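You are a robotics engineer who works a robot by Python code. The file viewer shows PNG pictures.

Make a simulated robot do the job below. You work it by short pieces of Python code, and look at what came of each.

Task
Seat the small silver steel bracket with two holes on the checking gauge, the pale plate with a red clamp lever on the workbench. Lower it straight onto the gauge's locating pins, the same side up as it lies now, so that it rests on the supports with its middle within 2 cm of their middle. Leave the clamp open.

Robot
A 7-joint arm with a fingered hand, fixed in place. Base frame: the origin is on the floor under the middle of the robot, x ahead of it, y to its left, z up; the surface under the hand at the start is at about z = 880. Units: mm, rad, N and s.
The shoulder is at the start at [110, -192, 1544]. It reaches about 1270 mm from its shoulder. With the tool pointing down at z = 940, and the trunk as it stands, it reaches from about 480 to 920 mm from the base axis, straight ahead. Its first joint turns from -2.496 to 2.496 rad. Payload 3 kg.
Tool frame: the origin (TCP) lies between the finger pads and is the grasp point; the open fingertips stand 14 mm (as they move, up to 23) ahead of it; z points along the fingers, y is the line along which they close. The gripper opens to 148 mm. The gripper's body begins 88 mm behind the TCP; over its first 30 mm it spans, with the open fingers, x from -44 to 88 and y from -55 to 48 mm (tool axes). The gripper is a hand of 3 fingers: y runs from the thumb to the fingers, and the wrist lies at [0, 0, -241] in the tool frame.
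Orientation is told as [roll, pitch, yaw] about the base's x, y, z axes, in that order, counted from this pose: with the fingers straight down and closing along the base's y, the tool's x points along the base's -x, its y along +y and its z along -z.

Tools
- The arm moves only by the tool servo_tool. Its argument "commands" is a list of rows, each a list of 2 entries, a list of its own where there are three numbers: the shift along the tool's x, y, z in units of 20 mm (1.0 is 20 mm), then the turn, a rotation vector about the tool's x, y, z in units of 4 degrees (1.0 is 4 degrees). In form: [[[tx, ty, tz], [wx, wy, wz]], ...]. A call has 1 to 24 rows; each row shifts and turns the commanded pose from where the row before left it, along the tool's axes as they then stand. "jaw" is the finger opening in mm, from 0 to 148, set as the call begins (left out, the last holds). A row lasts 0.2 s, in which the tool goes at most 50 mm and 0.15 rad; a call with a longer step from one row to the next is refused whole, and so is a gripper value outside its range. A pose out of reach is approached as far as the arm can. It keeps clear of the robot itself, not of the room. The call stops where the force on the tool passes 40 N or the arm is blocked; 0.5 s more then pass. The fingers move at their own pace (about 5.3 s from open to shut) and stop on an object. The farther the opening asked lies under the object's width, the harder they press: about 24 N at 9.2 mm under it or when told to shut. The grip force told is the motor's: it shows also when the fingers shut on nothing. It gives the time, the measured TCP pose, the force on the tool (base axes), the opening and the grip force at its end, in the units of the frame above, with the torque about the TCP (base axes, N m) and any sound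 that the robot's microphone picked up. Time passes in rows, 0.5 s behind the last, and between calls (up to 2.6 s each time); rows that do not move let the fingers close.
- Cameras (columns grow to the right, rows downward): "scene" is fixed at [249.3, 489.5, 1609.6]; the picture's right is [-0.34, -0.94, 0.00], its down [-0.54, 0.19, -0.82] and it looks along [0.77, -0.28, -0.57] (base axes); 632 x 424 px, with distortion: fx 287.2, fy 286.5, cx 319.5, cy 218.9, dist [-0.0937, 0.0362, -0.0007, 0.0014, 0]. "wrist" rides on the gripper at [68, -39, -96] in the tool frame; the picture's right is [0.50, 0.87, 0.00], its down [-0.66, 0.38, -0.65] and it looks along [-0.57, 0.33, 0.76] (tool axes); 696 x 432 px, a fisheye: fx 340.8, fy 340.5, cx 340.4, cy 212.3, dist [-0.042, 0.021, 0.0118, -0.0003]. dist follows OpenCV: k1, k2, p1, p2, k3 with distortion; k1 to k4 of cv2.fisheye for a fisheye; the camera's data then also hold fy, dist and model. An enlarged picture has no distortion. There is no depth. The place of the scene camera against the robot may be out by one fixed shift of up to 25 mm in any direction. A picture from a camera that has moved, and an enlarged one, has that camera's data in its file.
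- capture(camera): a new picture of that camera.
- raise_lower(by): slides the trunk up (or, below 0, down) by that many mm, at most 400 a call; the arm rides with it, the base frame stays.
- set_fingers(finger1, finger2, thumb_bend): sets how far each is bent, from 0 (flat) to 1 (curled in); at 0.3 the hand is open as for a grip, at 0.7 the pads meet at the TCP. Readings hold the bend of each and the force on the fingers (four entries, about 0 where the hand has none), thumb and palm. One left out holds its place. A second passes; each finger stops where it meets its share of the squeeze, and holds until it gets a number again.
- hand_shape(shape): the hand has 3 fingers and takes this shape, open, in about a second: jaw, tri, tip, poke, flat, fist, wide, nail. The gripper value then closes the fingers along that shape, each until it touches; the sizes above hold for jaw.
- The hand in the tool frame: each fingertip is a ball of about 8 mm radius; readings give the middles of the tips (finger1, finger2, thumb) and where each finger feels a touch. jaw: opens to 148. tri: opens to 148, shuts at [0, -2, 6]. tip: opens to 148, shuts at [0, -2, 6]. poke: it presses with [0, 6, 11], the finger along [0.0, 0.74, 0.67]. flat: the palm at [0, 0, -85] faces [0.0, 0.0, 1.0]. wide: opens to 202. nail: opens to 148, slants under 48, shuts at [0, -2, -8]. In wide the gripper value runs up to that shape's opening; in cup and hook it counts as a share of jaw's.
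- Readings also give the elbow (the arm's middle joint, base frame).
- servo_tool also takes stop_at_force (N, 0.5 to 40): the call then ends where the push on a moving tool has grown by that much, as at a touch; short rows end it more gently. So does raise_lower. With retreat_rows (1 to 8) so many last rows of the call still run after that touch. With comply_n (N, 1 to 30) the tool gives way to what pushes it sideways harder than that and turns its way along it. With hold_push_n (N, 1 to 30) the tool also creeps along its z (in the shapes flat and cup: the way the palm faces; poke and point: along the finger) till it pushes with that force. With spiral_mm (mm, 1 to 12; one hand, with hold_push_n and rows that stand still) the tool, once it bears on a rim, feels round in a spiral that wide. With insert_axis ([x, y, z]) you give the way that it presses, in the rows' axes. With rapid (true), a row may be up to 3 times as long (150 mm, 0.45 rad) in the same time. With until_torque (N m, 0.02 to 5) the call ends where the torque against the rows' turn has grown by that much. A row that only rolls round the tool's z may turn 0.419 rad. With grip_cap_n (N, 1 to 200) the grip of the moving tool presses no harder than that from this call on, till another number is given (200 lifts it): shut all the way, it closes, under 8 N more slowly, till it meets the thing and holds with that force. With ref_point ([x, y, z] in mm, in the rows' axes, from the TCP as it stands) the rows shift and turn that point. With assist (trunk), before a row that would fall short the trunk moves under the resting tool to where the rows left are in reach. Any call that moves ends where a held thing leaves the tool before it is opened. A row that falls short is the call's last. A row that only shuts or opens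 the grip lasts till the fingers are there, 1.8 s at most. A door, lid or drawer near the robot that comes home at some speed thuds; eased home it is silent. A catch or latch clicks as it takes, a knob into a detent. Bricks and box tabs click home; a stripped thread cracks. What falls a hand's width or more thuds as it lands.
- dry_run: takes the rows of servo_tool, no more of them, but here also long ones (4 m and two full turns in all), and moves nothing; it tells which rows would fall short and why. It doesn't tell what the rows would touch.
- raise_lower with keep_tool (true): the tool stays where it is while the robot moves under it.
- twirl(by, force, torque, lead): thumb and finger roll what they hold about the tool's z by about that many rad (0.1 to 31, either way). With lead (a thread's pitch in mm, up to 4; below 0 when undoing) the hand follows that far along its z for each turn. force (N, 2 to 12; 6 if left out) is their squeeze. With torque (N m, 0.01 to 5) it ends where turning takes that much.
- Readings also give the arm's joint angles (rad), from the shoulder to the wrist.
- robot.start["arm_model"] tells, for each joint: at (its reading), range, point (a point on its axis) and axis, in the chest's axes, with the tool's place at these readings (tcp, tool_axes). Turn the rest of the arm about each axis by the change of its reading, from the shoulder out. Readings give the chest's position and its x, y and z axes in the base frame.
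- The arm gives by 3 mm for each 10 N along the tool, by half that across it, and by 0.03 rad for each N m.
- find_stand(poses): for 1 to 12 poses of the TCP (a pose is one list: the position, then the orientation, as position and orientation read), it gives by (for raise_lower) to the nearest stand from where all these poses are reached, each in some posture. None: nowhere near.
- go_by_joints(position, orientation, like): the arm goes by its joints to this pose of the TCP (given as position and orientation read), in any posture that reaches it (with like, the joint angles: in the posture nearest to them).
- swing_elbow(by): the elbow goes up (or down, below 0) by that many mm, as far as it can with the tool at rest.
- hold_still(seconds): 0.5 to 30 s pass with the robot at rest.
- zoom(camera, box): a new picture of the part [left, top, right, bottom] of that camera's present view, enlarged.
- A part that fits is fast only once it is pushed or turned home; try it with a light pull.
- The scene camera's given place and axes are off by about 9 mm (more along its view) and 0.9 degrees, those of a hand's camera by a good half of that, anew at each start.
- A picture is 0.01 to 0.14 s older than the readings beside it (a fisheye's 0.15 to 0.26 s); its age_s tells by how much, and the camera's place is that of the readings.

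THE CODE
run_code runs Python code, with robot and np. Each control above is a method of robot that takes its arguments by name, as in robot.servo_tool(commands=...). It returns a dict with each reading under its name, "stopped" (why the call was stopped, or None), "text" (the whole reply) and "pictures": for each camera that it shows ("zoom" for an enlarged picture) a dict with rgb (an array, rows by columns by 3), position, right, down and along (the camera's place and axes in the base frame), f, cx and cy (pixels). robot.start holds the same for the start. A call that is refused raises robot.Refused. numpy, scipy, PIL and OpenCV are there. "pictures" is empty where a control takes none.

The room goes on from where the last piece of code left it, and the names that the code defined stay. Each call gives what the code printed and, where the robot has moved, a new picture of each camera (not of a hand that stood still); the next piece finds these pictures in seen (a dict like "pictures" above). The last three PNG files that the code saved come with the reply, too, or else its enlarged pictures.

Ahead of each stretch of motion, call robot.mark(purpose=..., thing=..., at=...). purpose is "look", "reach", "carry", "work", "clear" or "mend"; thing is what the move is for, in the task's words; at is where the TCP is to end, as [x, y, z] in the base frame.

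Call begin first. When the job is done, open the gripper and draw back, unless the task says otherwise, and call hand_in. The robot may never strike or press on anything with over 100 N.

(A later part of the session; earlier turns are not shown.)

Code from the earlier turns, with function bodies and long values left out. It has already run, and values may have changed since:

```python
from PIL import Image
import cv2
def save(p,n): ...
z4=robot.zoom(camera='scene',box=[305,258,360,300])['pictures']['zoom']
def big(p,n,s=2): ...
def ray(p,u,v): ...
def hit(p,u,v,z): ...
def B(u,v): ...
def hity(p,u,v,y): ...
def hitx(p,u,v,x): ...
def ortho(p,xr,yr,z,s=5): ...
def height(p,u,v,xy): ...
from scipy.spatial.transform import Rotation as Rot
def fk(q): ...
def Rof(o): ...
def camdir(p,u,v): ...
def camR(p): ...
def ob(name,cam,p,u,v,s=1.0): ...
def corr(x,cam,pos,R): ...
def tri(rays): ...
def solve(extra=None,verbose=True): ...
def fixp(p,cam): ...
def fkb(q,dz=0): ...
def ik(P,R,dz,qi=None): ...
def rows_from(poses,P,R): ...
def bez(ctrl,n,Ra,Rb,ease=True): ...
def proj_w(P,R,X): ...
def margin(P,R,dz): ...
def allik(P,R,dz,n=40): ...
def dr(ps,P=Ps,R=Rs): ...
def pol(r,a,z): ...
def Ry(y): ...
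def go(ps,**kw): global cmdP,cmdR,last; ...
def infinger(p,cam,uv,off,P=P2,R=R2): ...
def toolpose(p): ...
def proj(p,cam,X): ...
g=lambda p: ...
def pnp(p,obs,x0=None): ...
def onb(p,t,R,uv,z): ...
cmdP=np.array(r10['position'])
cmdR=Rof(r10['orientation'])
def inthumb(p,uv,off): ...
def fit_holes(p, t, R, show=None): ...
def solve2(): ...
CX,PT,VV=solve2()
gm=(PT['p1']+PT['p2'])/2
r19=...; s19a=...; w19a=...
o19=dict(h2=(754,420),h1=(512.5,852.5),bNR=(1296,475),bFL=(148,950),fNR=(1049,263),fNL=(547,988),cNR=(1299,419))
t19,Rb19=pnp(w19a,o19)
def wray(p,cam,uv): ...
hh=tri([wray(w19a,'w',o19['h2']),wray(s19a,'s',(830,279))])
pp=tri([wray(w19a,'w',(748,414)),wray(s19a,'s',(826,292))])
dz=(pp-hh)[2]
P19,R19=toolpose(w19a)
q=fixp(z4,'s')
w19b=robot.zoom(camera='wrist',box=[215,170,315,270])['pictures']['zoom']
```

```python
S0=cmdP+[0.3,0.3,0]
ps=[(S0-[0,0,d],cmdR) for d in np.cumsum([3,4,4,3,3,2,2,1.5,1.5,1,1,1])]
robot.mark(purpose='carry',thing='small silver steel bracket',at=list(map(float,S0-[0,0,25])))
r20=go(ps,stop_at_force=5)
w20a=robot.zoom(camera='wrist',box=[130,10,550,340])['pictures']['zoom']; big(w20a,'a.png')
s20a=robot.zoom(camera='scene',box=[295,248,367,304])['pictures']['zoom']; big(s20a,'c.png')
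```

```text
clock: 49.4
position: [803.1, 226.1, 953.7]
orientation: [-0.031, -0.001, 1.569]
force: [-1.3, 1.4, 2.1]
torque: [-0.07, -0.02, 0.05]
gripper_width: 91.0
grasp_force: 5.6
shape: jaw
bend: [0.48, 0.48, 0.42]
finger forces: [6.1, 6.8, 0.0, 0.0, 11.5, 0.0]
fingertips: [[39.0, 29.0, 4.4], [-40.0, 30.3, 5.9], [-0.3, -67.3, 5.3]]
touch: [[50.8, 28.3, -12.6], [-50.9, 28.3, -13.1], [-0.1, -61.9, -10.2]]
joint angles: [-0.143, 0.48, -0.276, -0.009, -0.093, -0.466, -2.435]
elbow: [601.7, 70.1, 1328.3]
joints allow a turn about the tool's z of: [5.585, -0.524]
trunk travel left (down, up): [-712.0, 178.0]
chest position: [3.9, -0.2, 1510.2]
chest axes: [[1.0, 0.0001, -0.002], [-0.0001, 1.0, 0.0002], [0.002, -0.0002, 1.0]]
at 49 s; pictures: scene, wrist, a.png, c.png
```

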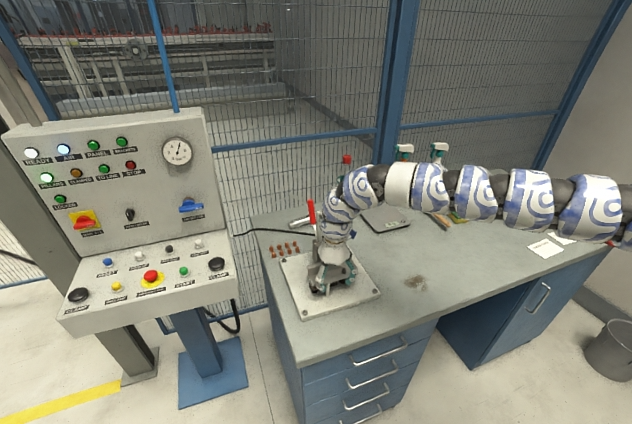

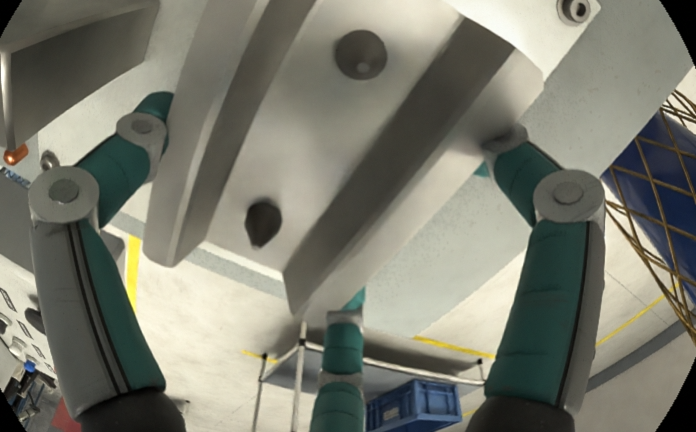

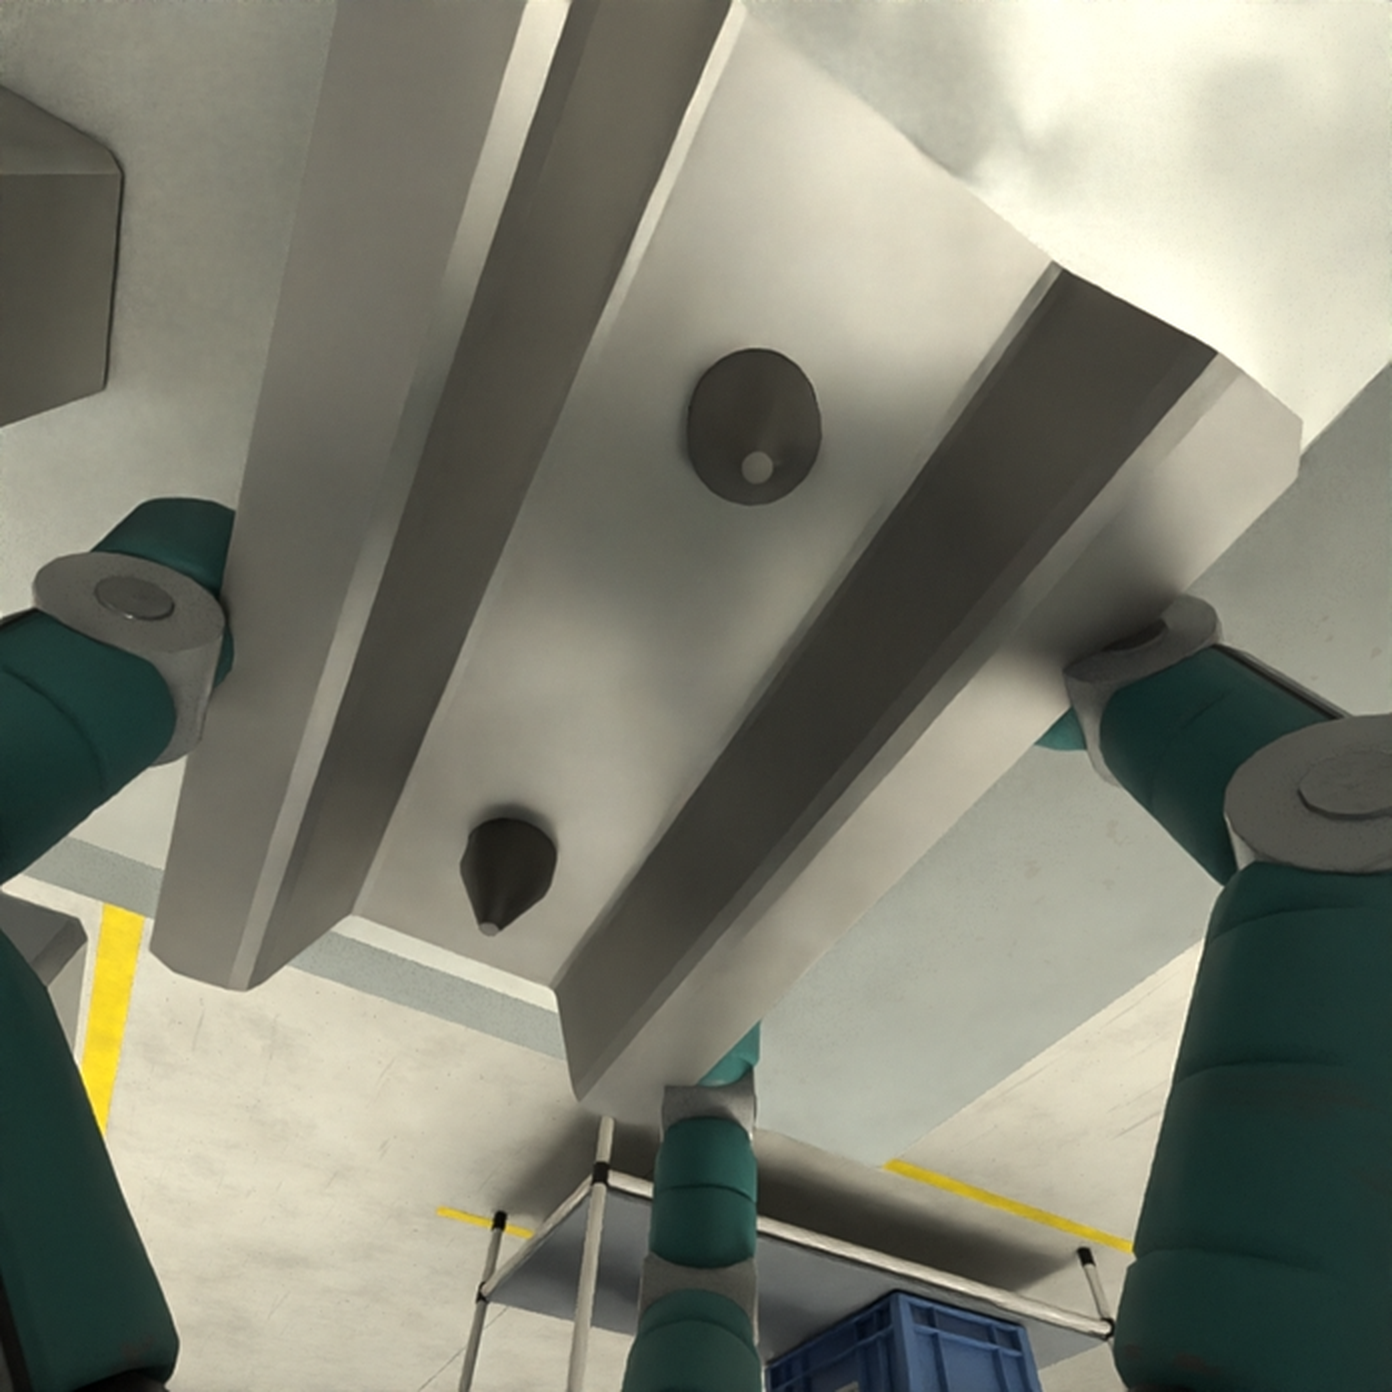

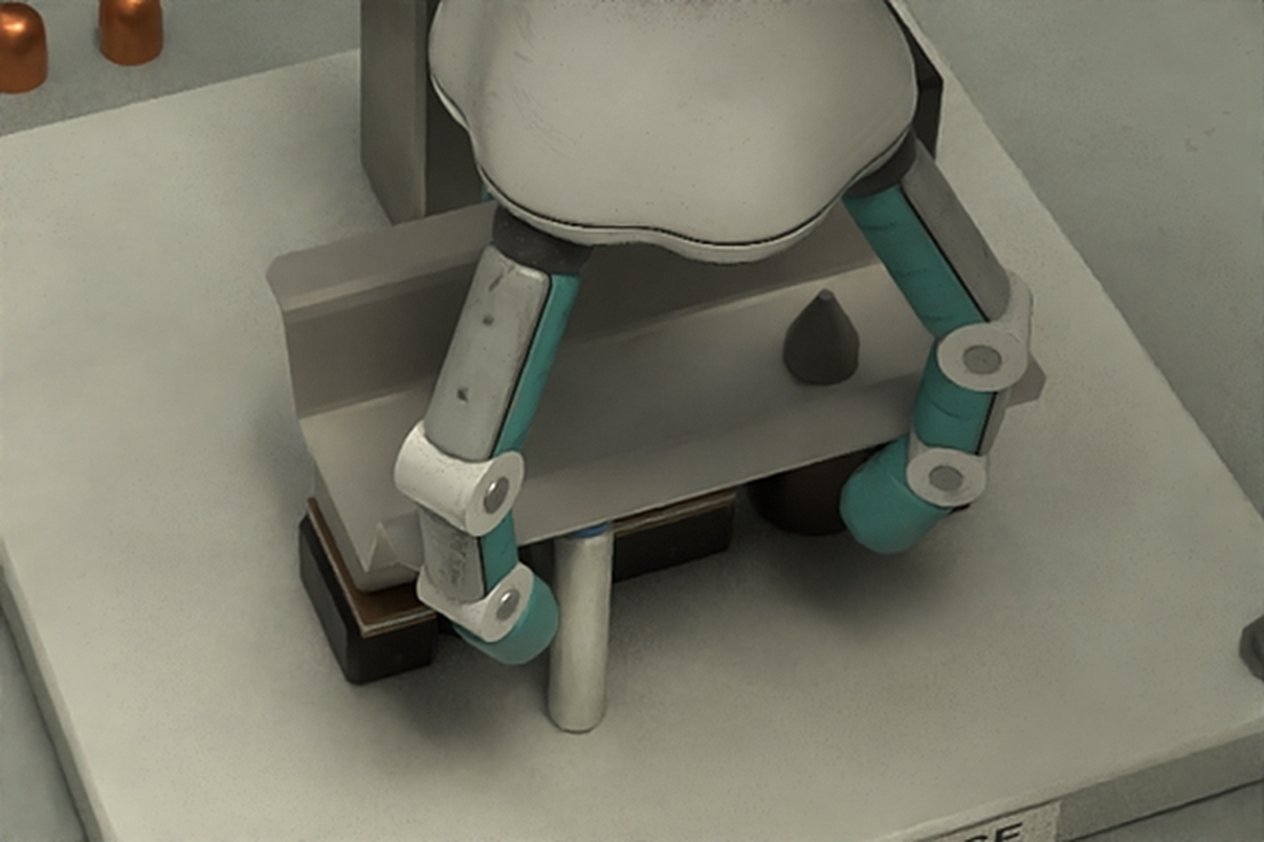

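```python
for d in (18,19,20,21,22): print(d,onb(w20a,t19,Rb19,(489,929),d),onb(w20a,t19,Rb19,(757,467),d))
q=fixp(s20a,'s')
print('pin tip',height(q,*B(826,292),PT['p2'][:2]),'hole near rim',height(q,*B(822,385),PT['p2'][:2]+8*np.array([-0.88,0.47])))
q4=fixp(z4,'s'); print('support tops',height(q4,*B(620,352),gm[:2]),hitx(q4,*B(249,452),gm[0]),hitx(q4,*B(978,250),gm[0]))
print('flange corner',tri([wray(w20a,'w',(150,950)),wray(s20a,'s',(274,257))]),'sensor top',PT['sens1'][2])
```

```text
18 [-0.14 40.84 18.  ] [  0.11 -39.44  18.  ]
19 [ 0.04 39.76 19.  ] [  0.29 -39.64  19.  ]
20 [ 0.22 38.68 20.  ] [  0.46 -39.85  20.  ]
21 [ 0.4 37.6 21. ] [  0.64 -40.05  21.  ]
22 [ 0.57 36.52 22.  ] [  0.81 -40.26  22.  ]
pin tip [817.91 179.79 960.15] hole near rim [810.49 182.84 940.92]
support tops [817.77 219.81 938.75] [817.58 281.48 939.49] [817.58 158.06 939.71]
flange corner [862.62 286.25 965.1 ] sensor top 961.171723707803
at 49 s; pictures: none, as the robot has not moved
```

```python
E=cmdP+[-35,-65,125]
away=bez([cmdP+[-3,0,1],cmdP+[-4,0,60],cmdP+[-4,0,100],E],11,cmdR,cmdR)
t=dr(away,cmdP,cmdR); print(t)
if t.startswith('every'):
    robot.mark(purpose='clear',thing='small silver steel bracket',at=list(map(float,E)))
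    r21=go([(cmdP,cmdR)]*6+[(cmdP+[-1.5,0,.5],cmdR),(cmdP+[-3,0,1],cmdR)],jaw=146)
    if r21['gripper_width']>138 and max(r21['finger forces'])<0.5:
        r22=go(away)
s22=robot.zoom(camera='scene',box=[295,248,367,304])['pictures']['zoom']; big(s22,'a.png')
s23=robot.zoom(camera='scene',box=[260,185,470,330])['pictures']['zoom']; big(s23,'b.png')
w22=robot.zoom(camera='wrist',box=[130,50,400,300])['pictures']['zoom']; big(w22,'c.png')
```

```text
every row is in reach
clock: 52.9
position: [801.9, 227.7, 952.6]
orientation: [-0.03, -0.001, 1.564]
force: [-0.4, 0.1, -0.5]
torque: [0.02, 0.02, 0.02]
gripper_width: 145.6
grasp_force: 0.1
shape: jaw
bend: [0.3, 0.3, 0.31]
finger forces: [0.1, 0.0, 0.0, 0.1, 0.0, 0.0]
fingertips: [[70.7, 41.1, 5.9], [-69.3, 40.4, 6.1], [0.2, -80.1, 5.4]]
joint angles: [-0.129, 0.482, -0.286, -0.012, -0.091, -0.463, -2.426]
elbow: [600.4, 69.1, 1333.0]
joints allow a turn about the tool's z of: [5.585, -0.524]
trunk travel left (down, up): [-713.0, 177.0]
chest position: [4.2, -0.3, 1510.1]
chest axes: [[1.0, 0.0, -0.0022], [0.0, 1.0, 0.0003], [0.0022, -0.0003, 1.0]]
clock: 56.0
position: [767.2, 161.6, 1076.5]
orientation: [-0.03, -0.001, 1.567]
force: [0.4, 0.6, 0.5]
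torque: [0.0, -0.02, -0.02]
gripper_width: 145.6
grasp_force: 0.0
shape: jaw
bend: [0.3, 0.31, 0.31]
finger forces: [0.1, 0.0, 0.0, 0.0, 0.1, 0.0]
fingertips: [[70.7, 41.1, 5.9], [-69.3, 40.4, 6.1], [0.2, -80.1, 5.4]]
joint angles: [0.419, 0.572, -0.621, -0.023, 0.115, -0.503, -2.321]
elbow: [584.0, -20.8, 1434.7]
joints allow a turn about the tool's z of: [5.411, -0.524]
trunk travel left (down, up): [-713.0, 177.0]
chest position: [3.5, -1.8, 1509.7]
chest axes: [[1.0, -0.0001, -0.0021], [0.0001, 1.0, 0.0007], [0.0021, -0.0007, 1.0]]
at 56 s; pictures: scene, wrist, a.png, b.png, c.png
```

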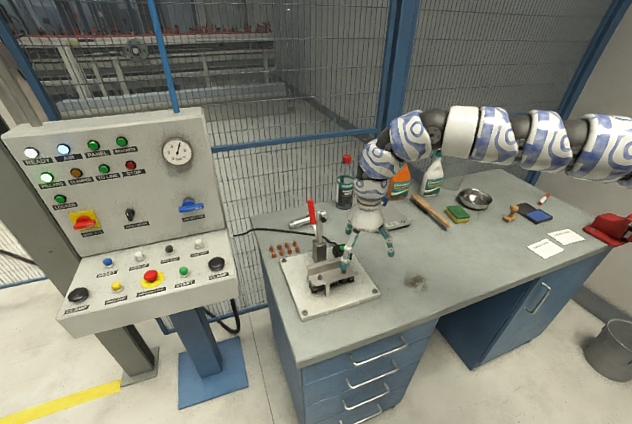

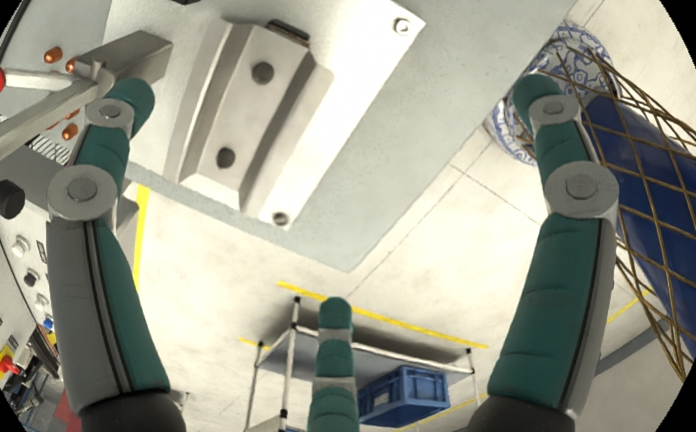

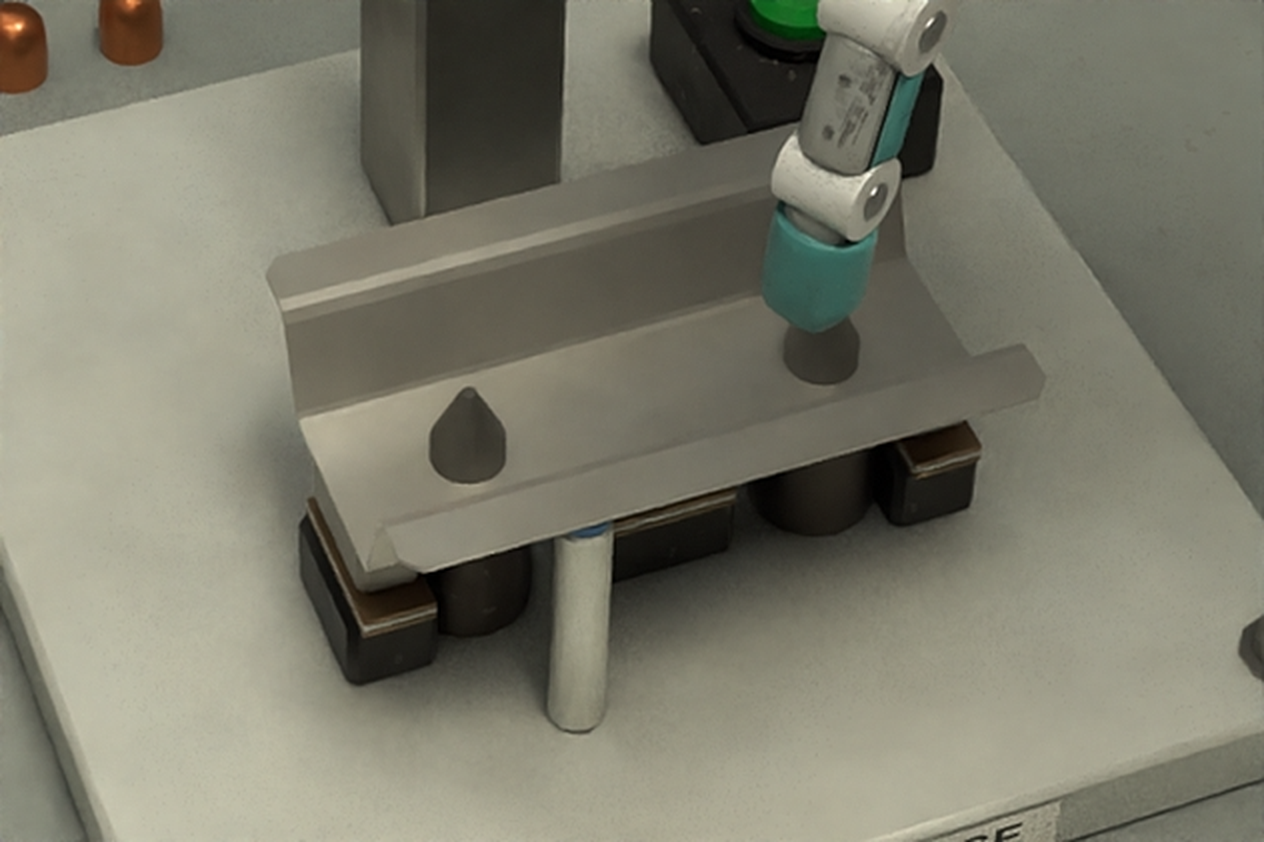

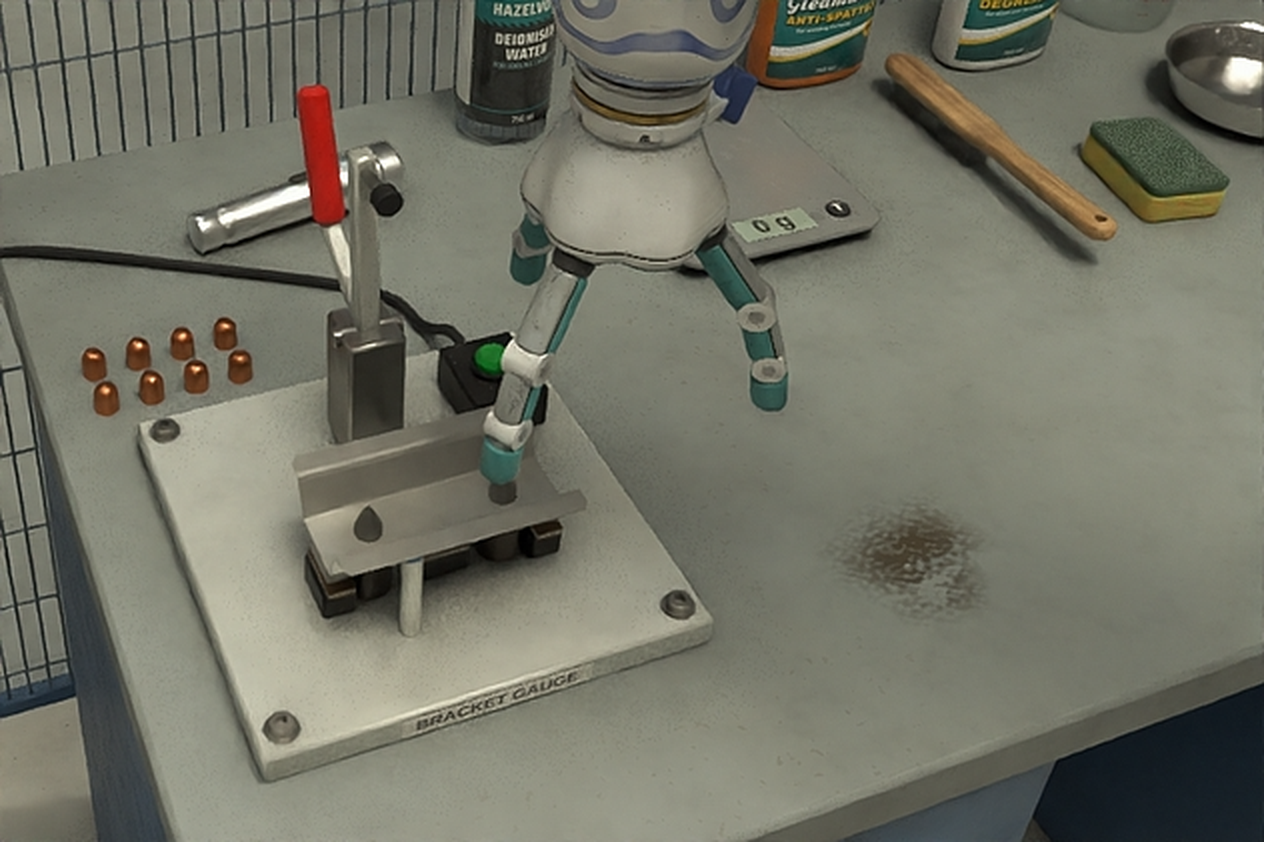

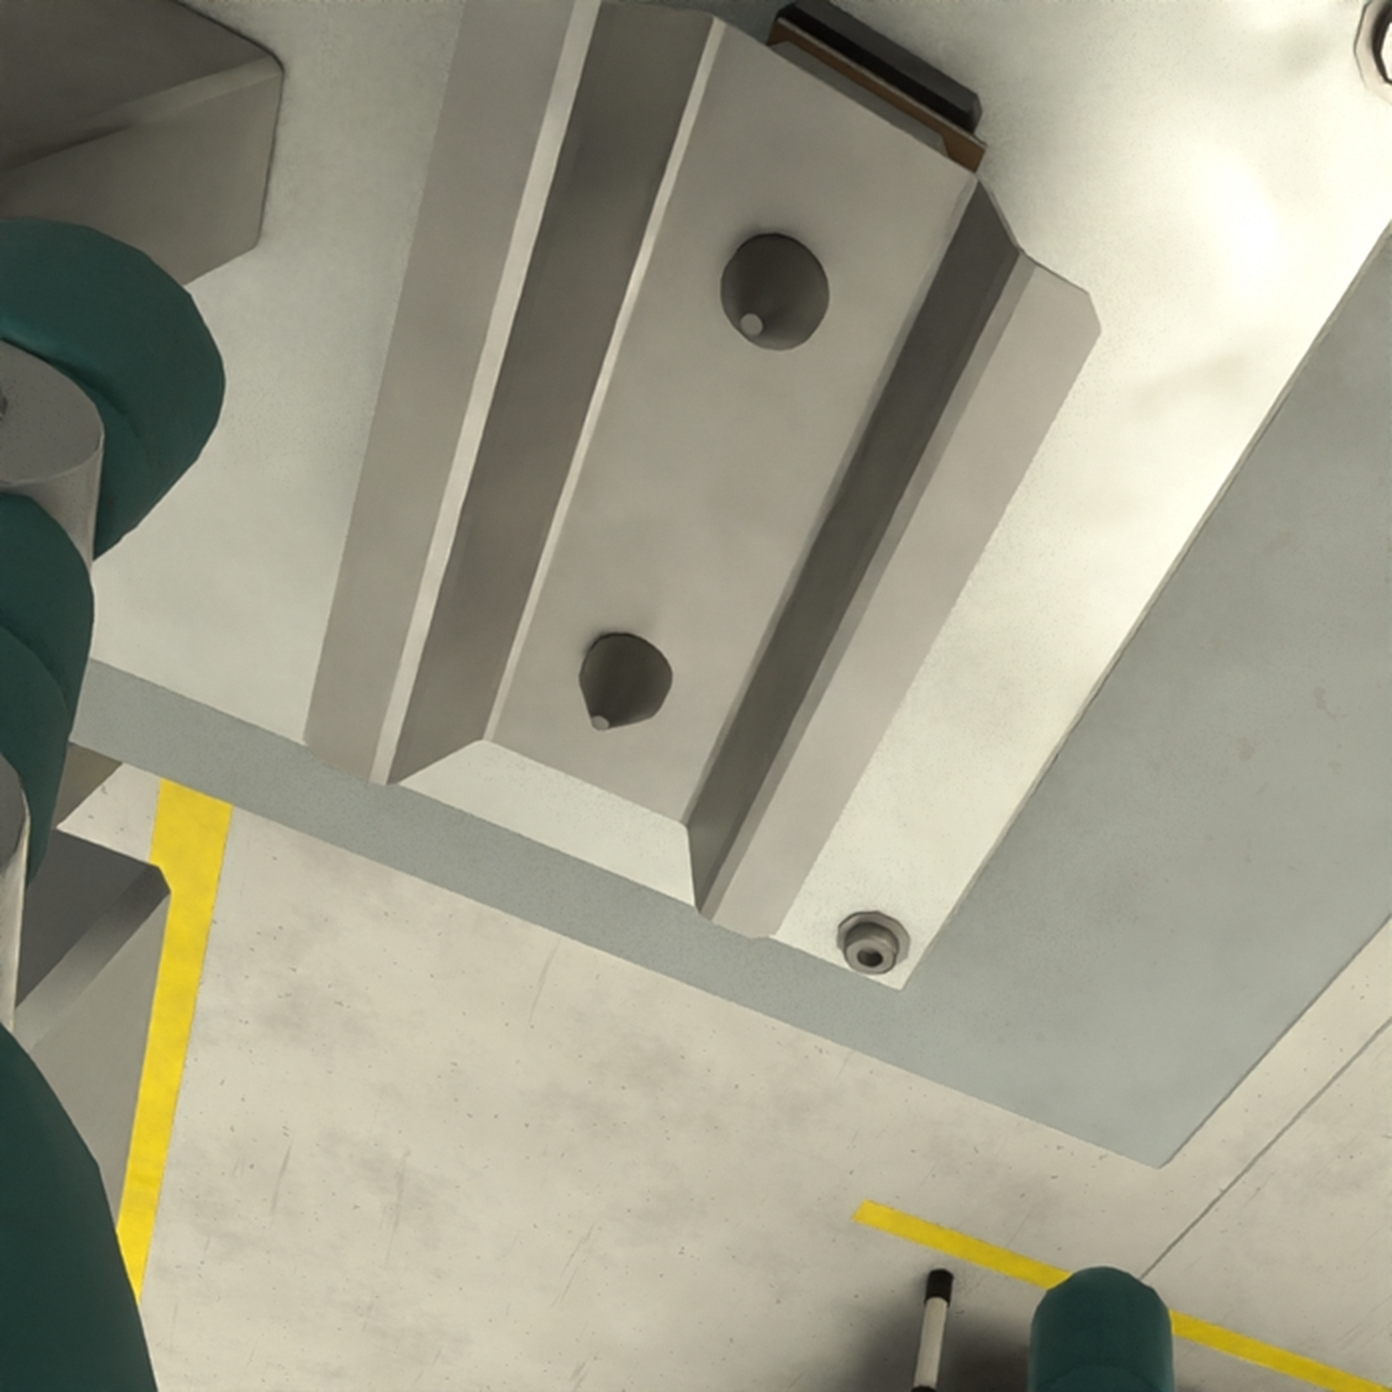

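```python
q=fixp(s22,'s')
print('floor top at pins',height(q,*B(467,483),PT['p1'][:2]+8*np.array([-0.93,0.37]))[2],height(q,*B(822,384),PT['p2'][:2]+8*np.array([-0.88,0.47]))[2])
C={n:tri([wray(w22,'w',a),wray(s22,'s',b)]) for n,a,b in (('bFL',(304,741),(274,257)),('bNL',(776,934),(416,574)),('bNR',(1101,329),(1039,397)))}
print(C,'middle',(C['bFL']+C['bNR'])/2,'gauge middle',gm)
s24=robot.zoom(camera='scene',box=[300,265,345,302])['pictures']['zoom']; big(s24,'a.png')
```

```text
floor top at pins 941.5772498729809 941.2165099160846
{'bFL': array([861.83, 286.61, 966.06]), 'bNL': array([772.67, 287.72, 964.57]), 'bNR': array([772.85, 154.  , 964.52])} middle [817.34 220.3  965.29] gauge middle [817.58 219.41 959.98]
at 56 s; pictures: a.png
```

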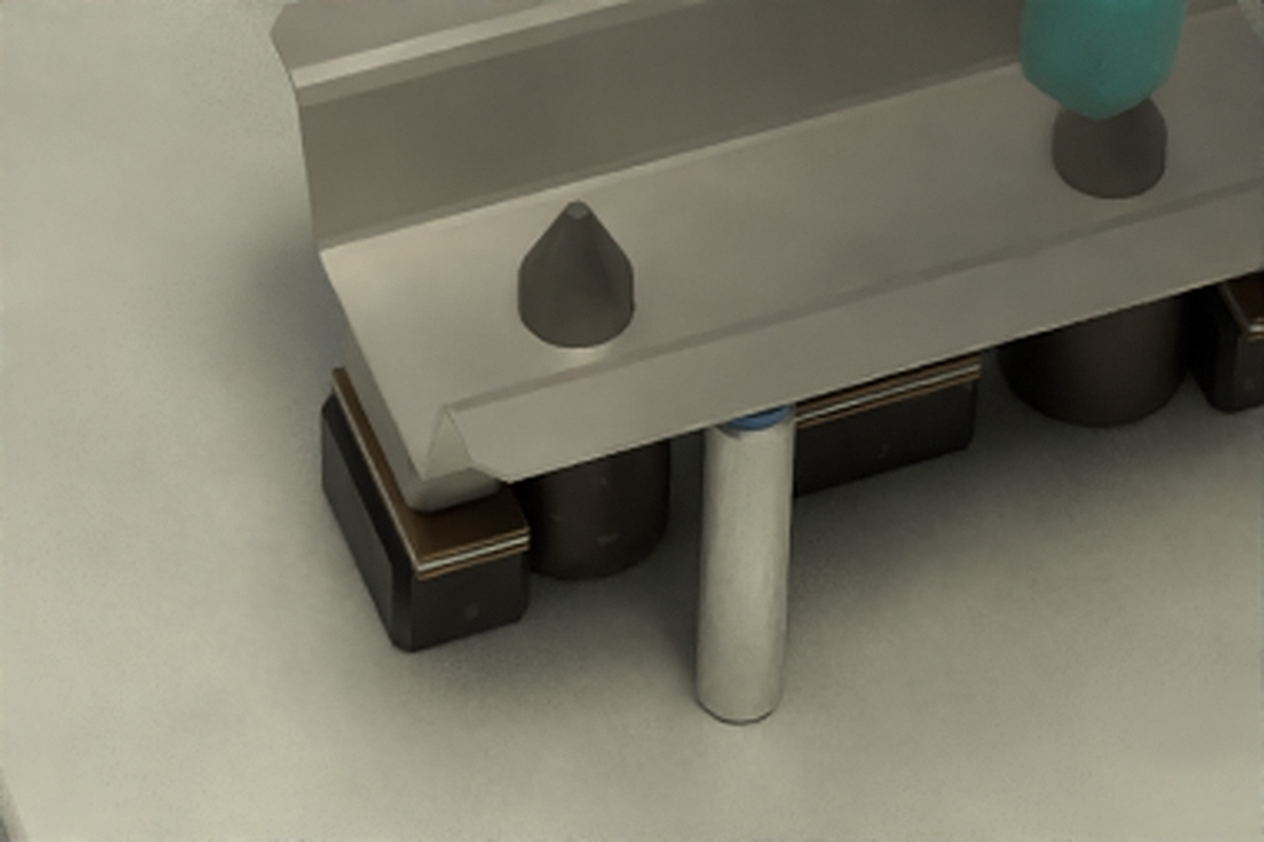

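```python
def front(p,s=8):
    # picture laid onto the upright plane through both pins
    q=fixp(p,'s'); ys=np.arange(300,140,-1/s); zs=np.arange(970,905,-1/s)
    Y,Z=np.meshgrid(ys,zs); P=np.stack([np.full_like(Y,gm[0]),Y,Z],-1)-q['position']
    a=P@q['along']; u=P@q['right']/a*q['f']+q['cx']; v=P@q['down']/a*q['f']+q['cy']
    im=cv2.remap(q['rgb'],u.astype('f4'),v.astype('f4'),cv2.INTER_CUBIC); im=(255*(im/255.)**0.7).astype('u1')
    for z in range(910,970,10):
        r=int((970-z)*s); im[r,::4]=(255,0,0); cv2.putText(im,str(z),(2,r-2),0,0.4,(255,0,0))
    return im
Image.fromarray(np.vstack([front(z4),front(s24)])).save('a.png')
```

```text
at 56 s; pictures: a.png
```

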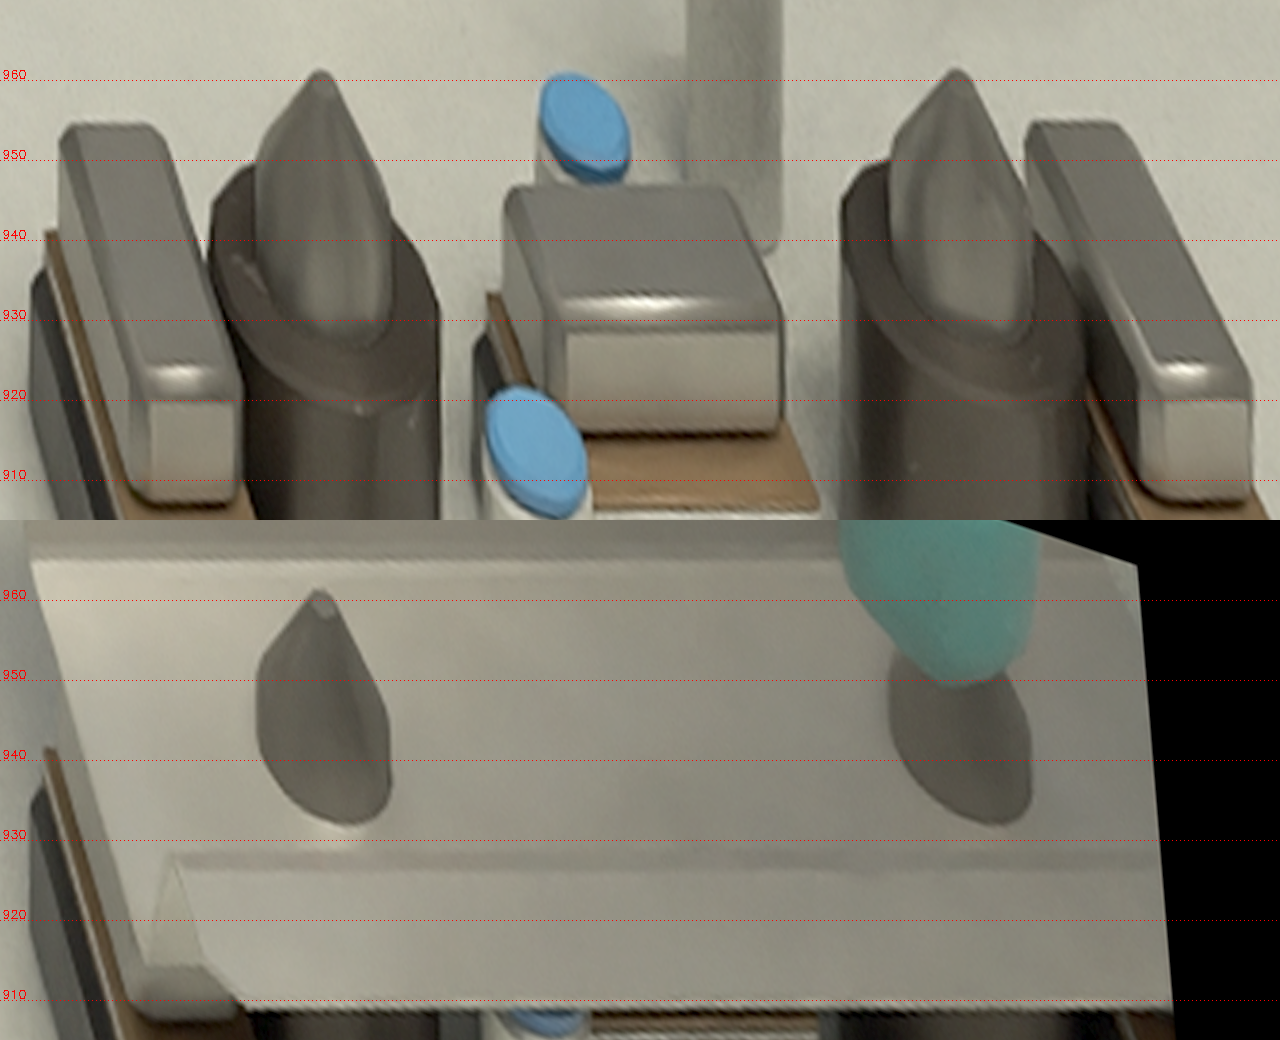

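Request:
hand_in()

```text
Handed in.
```

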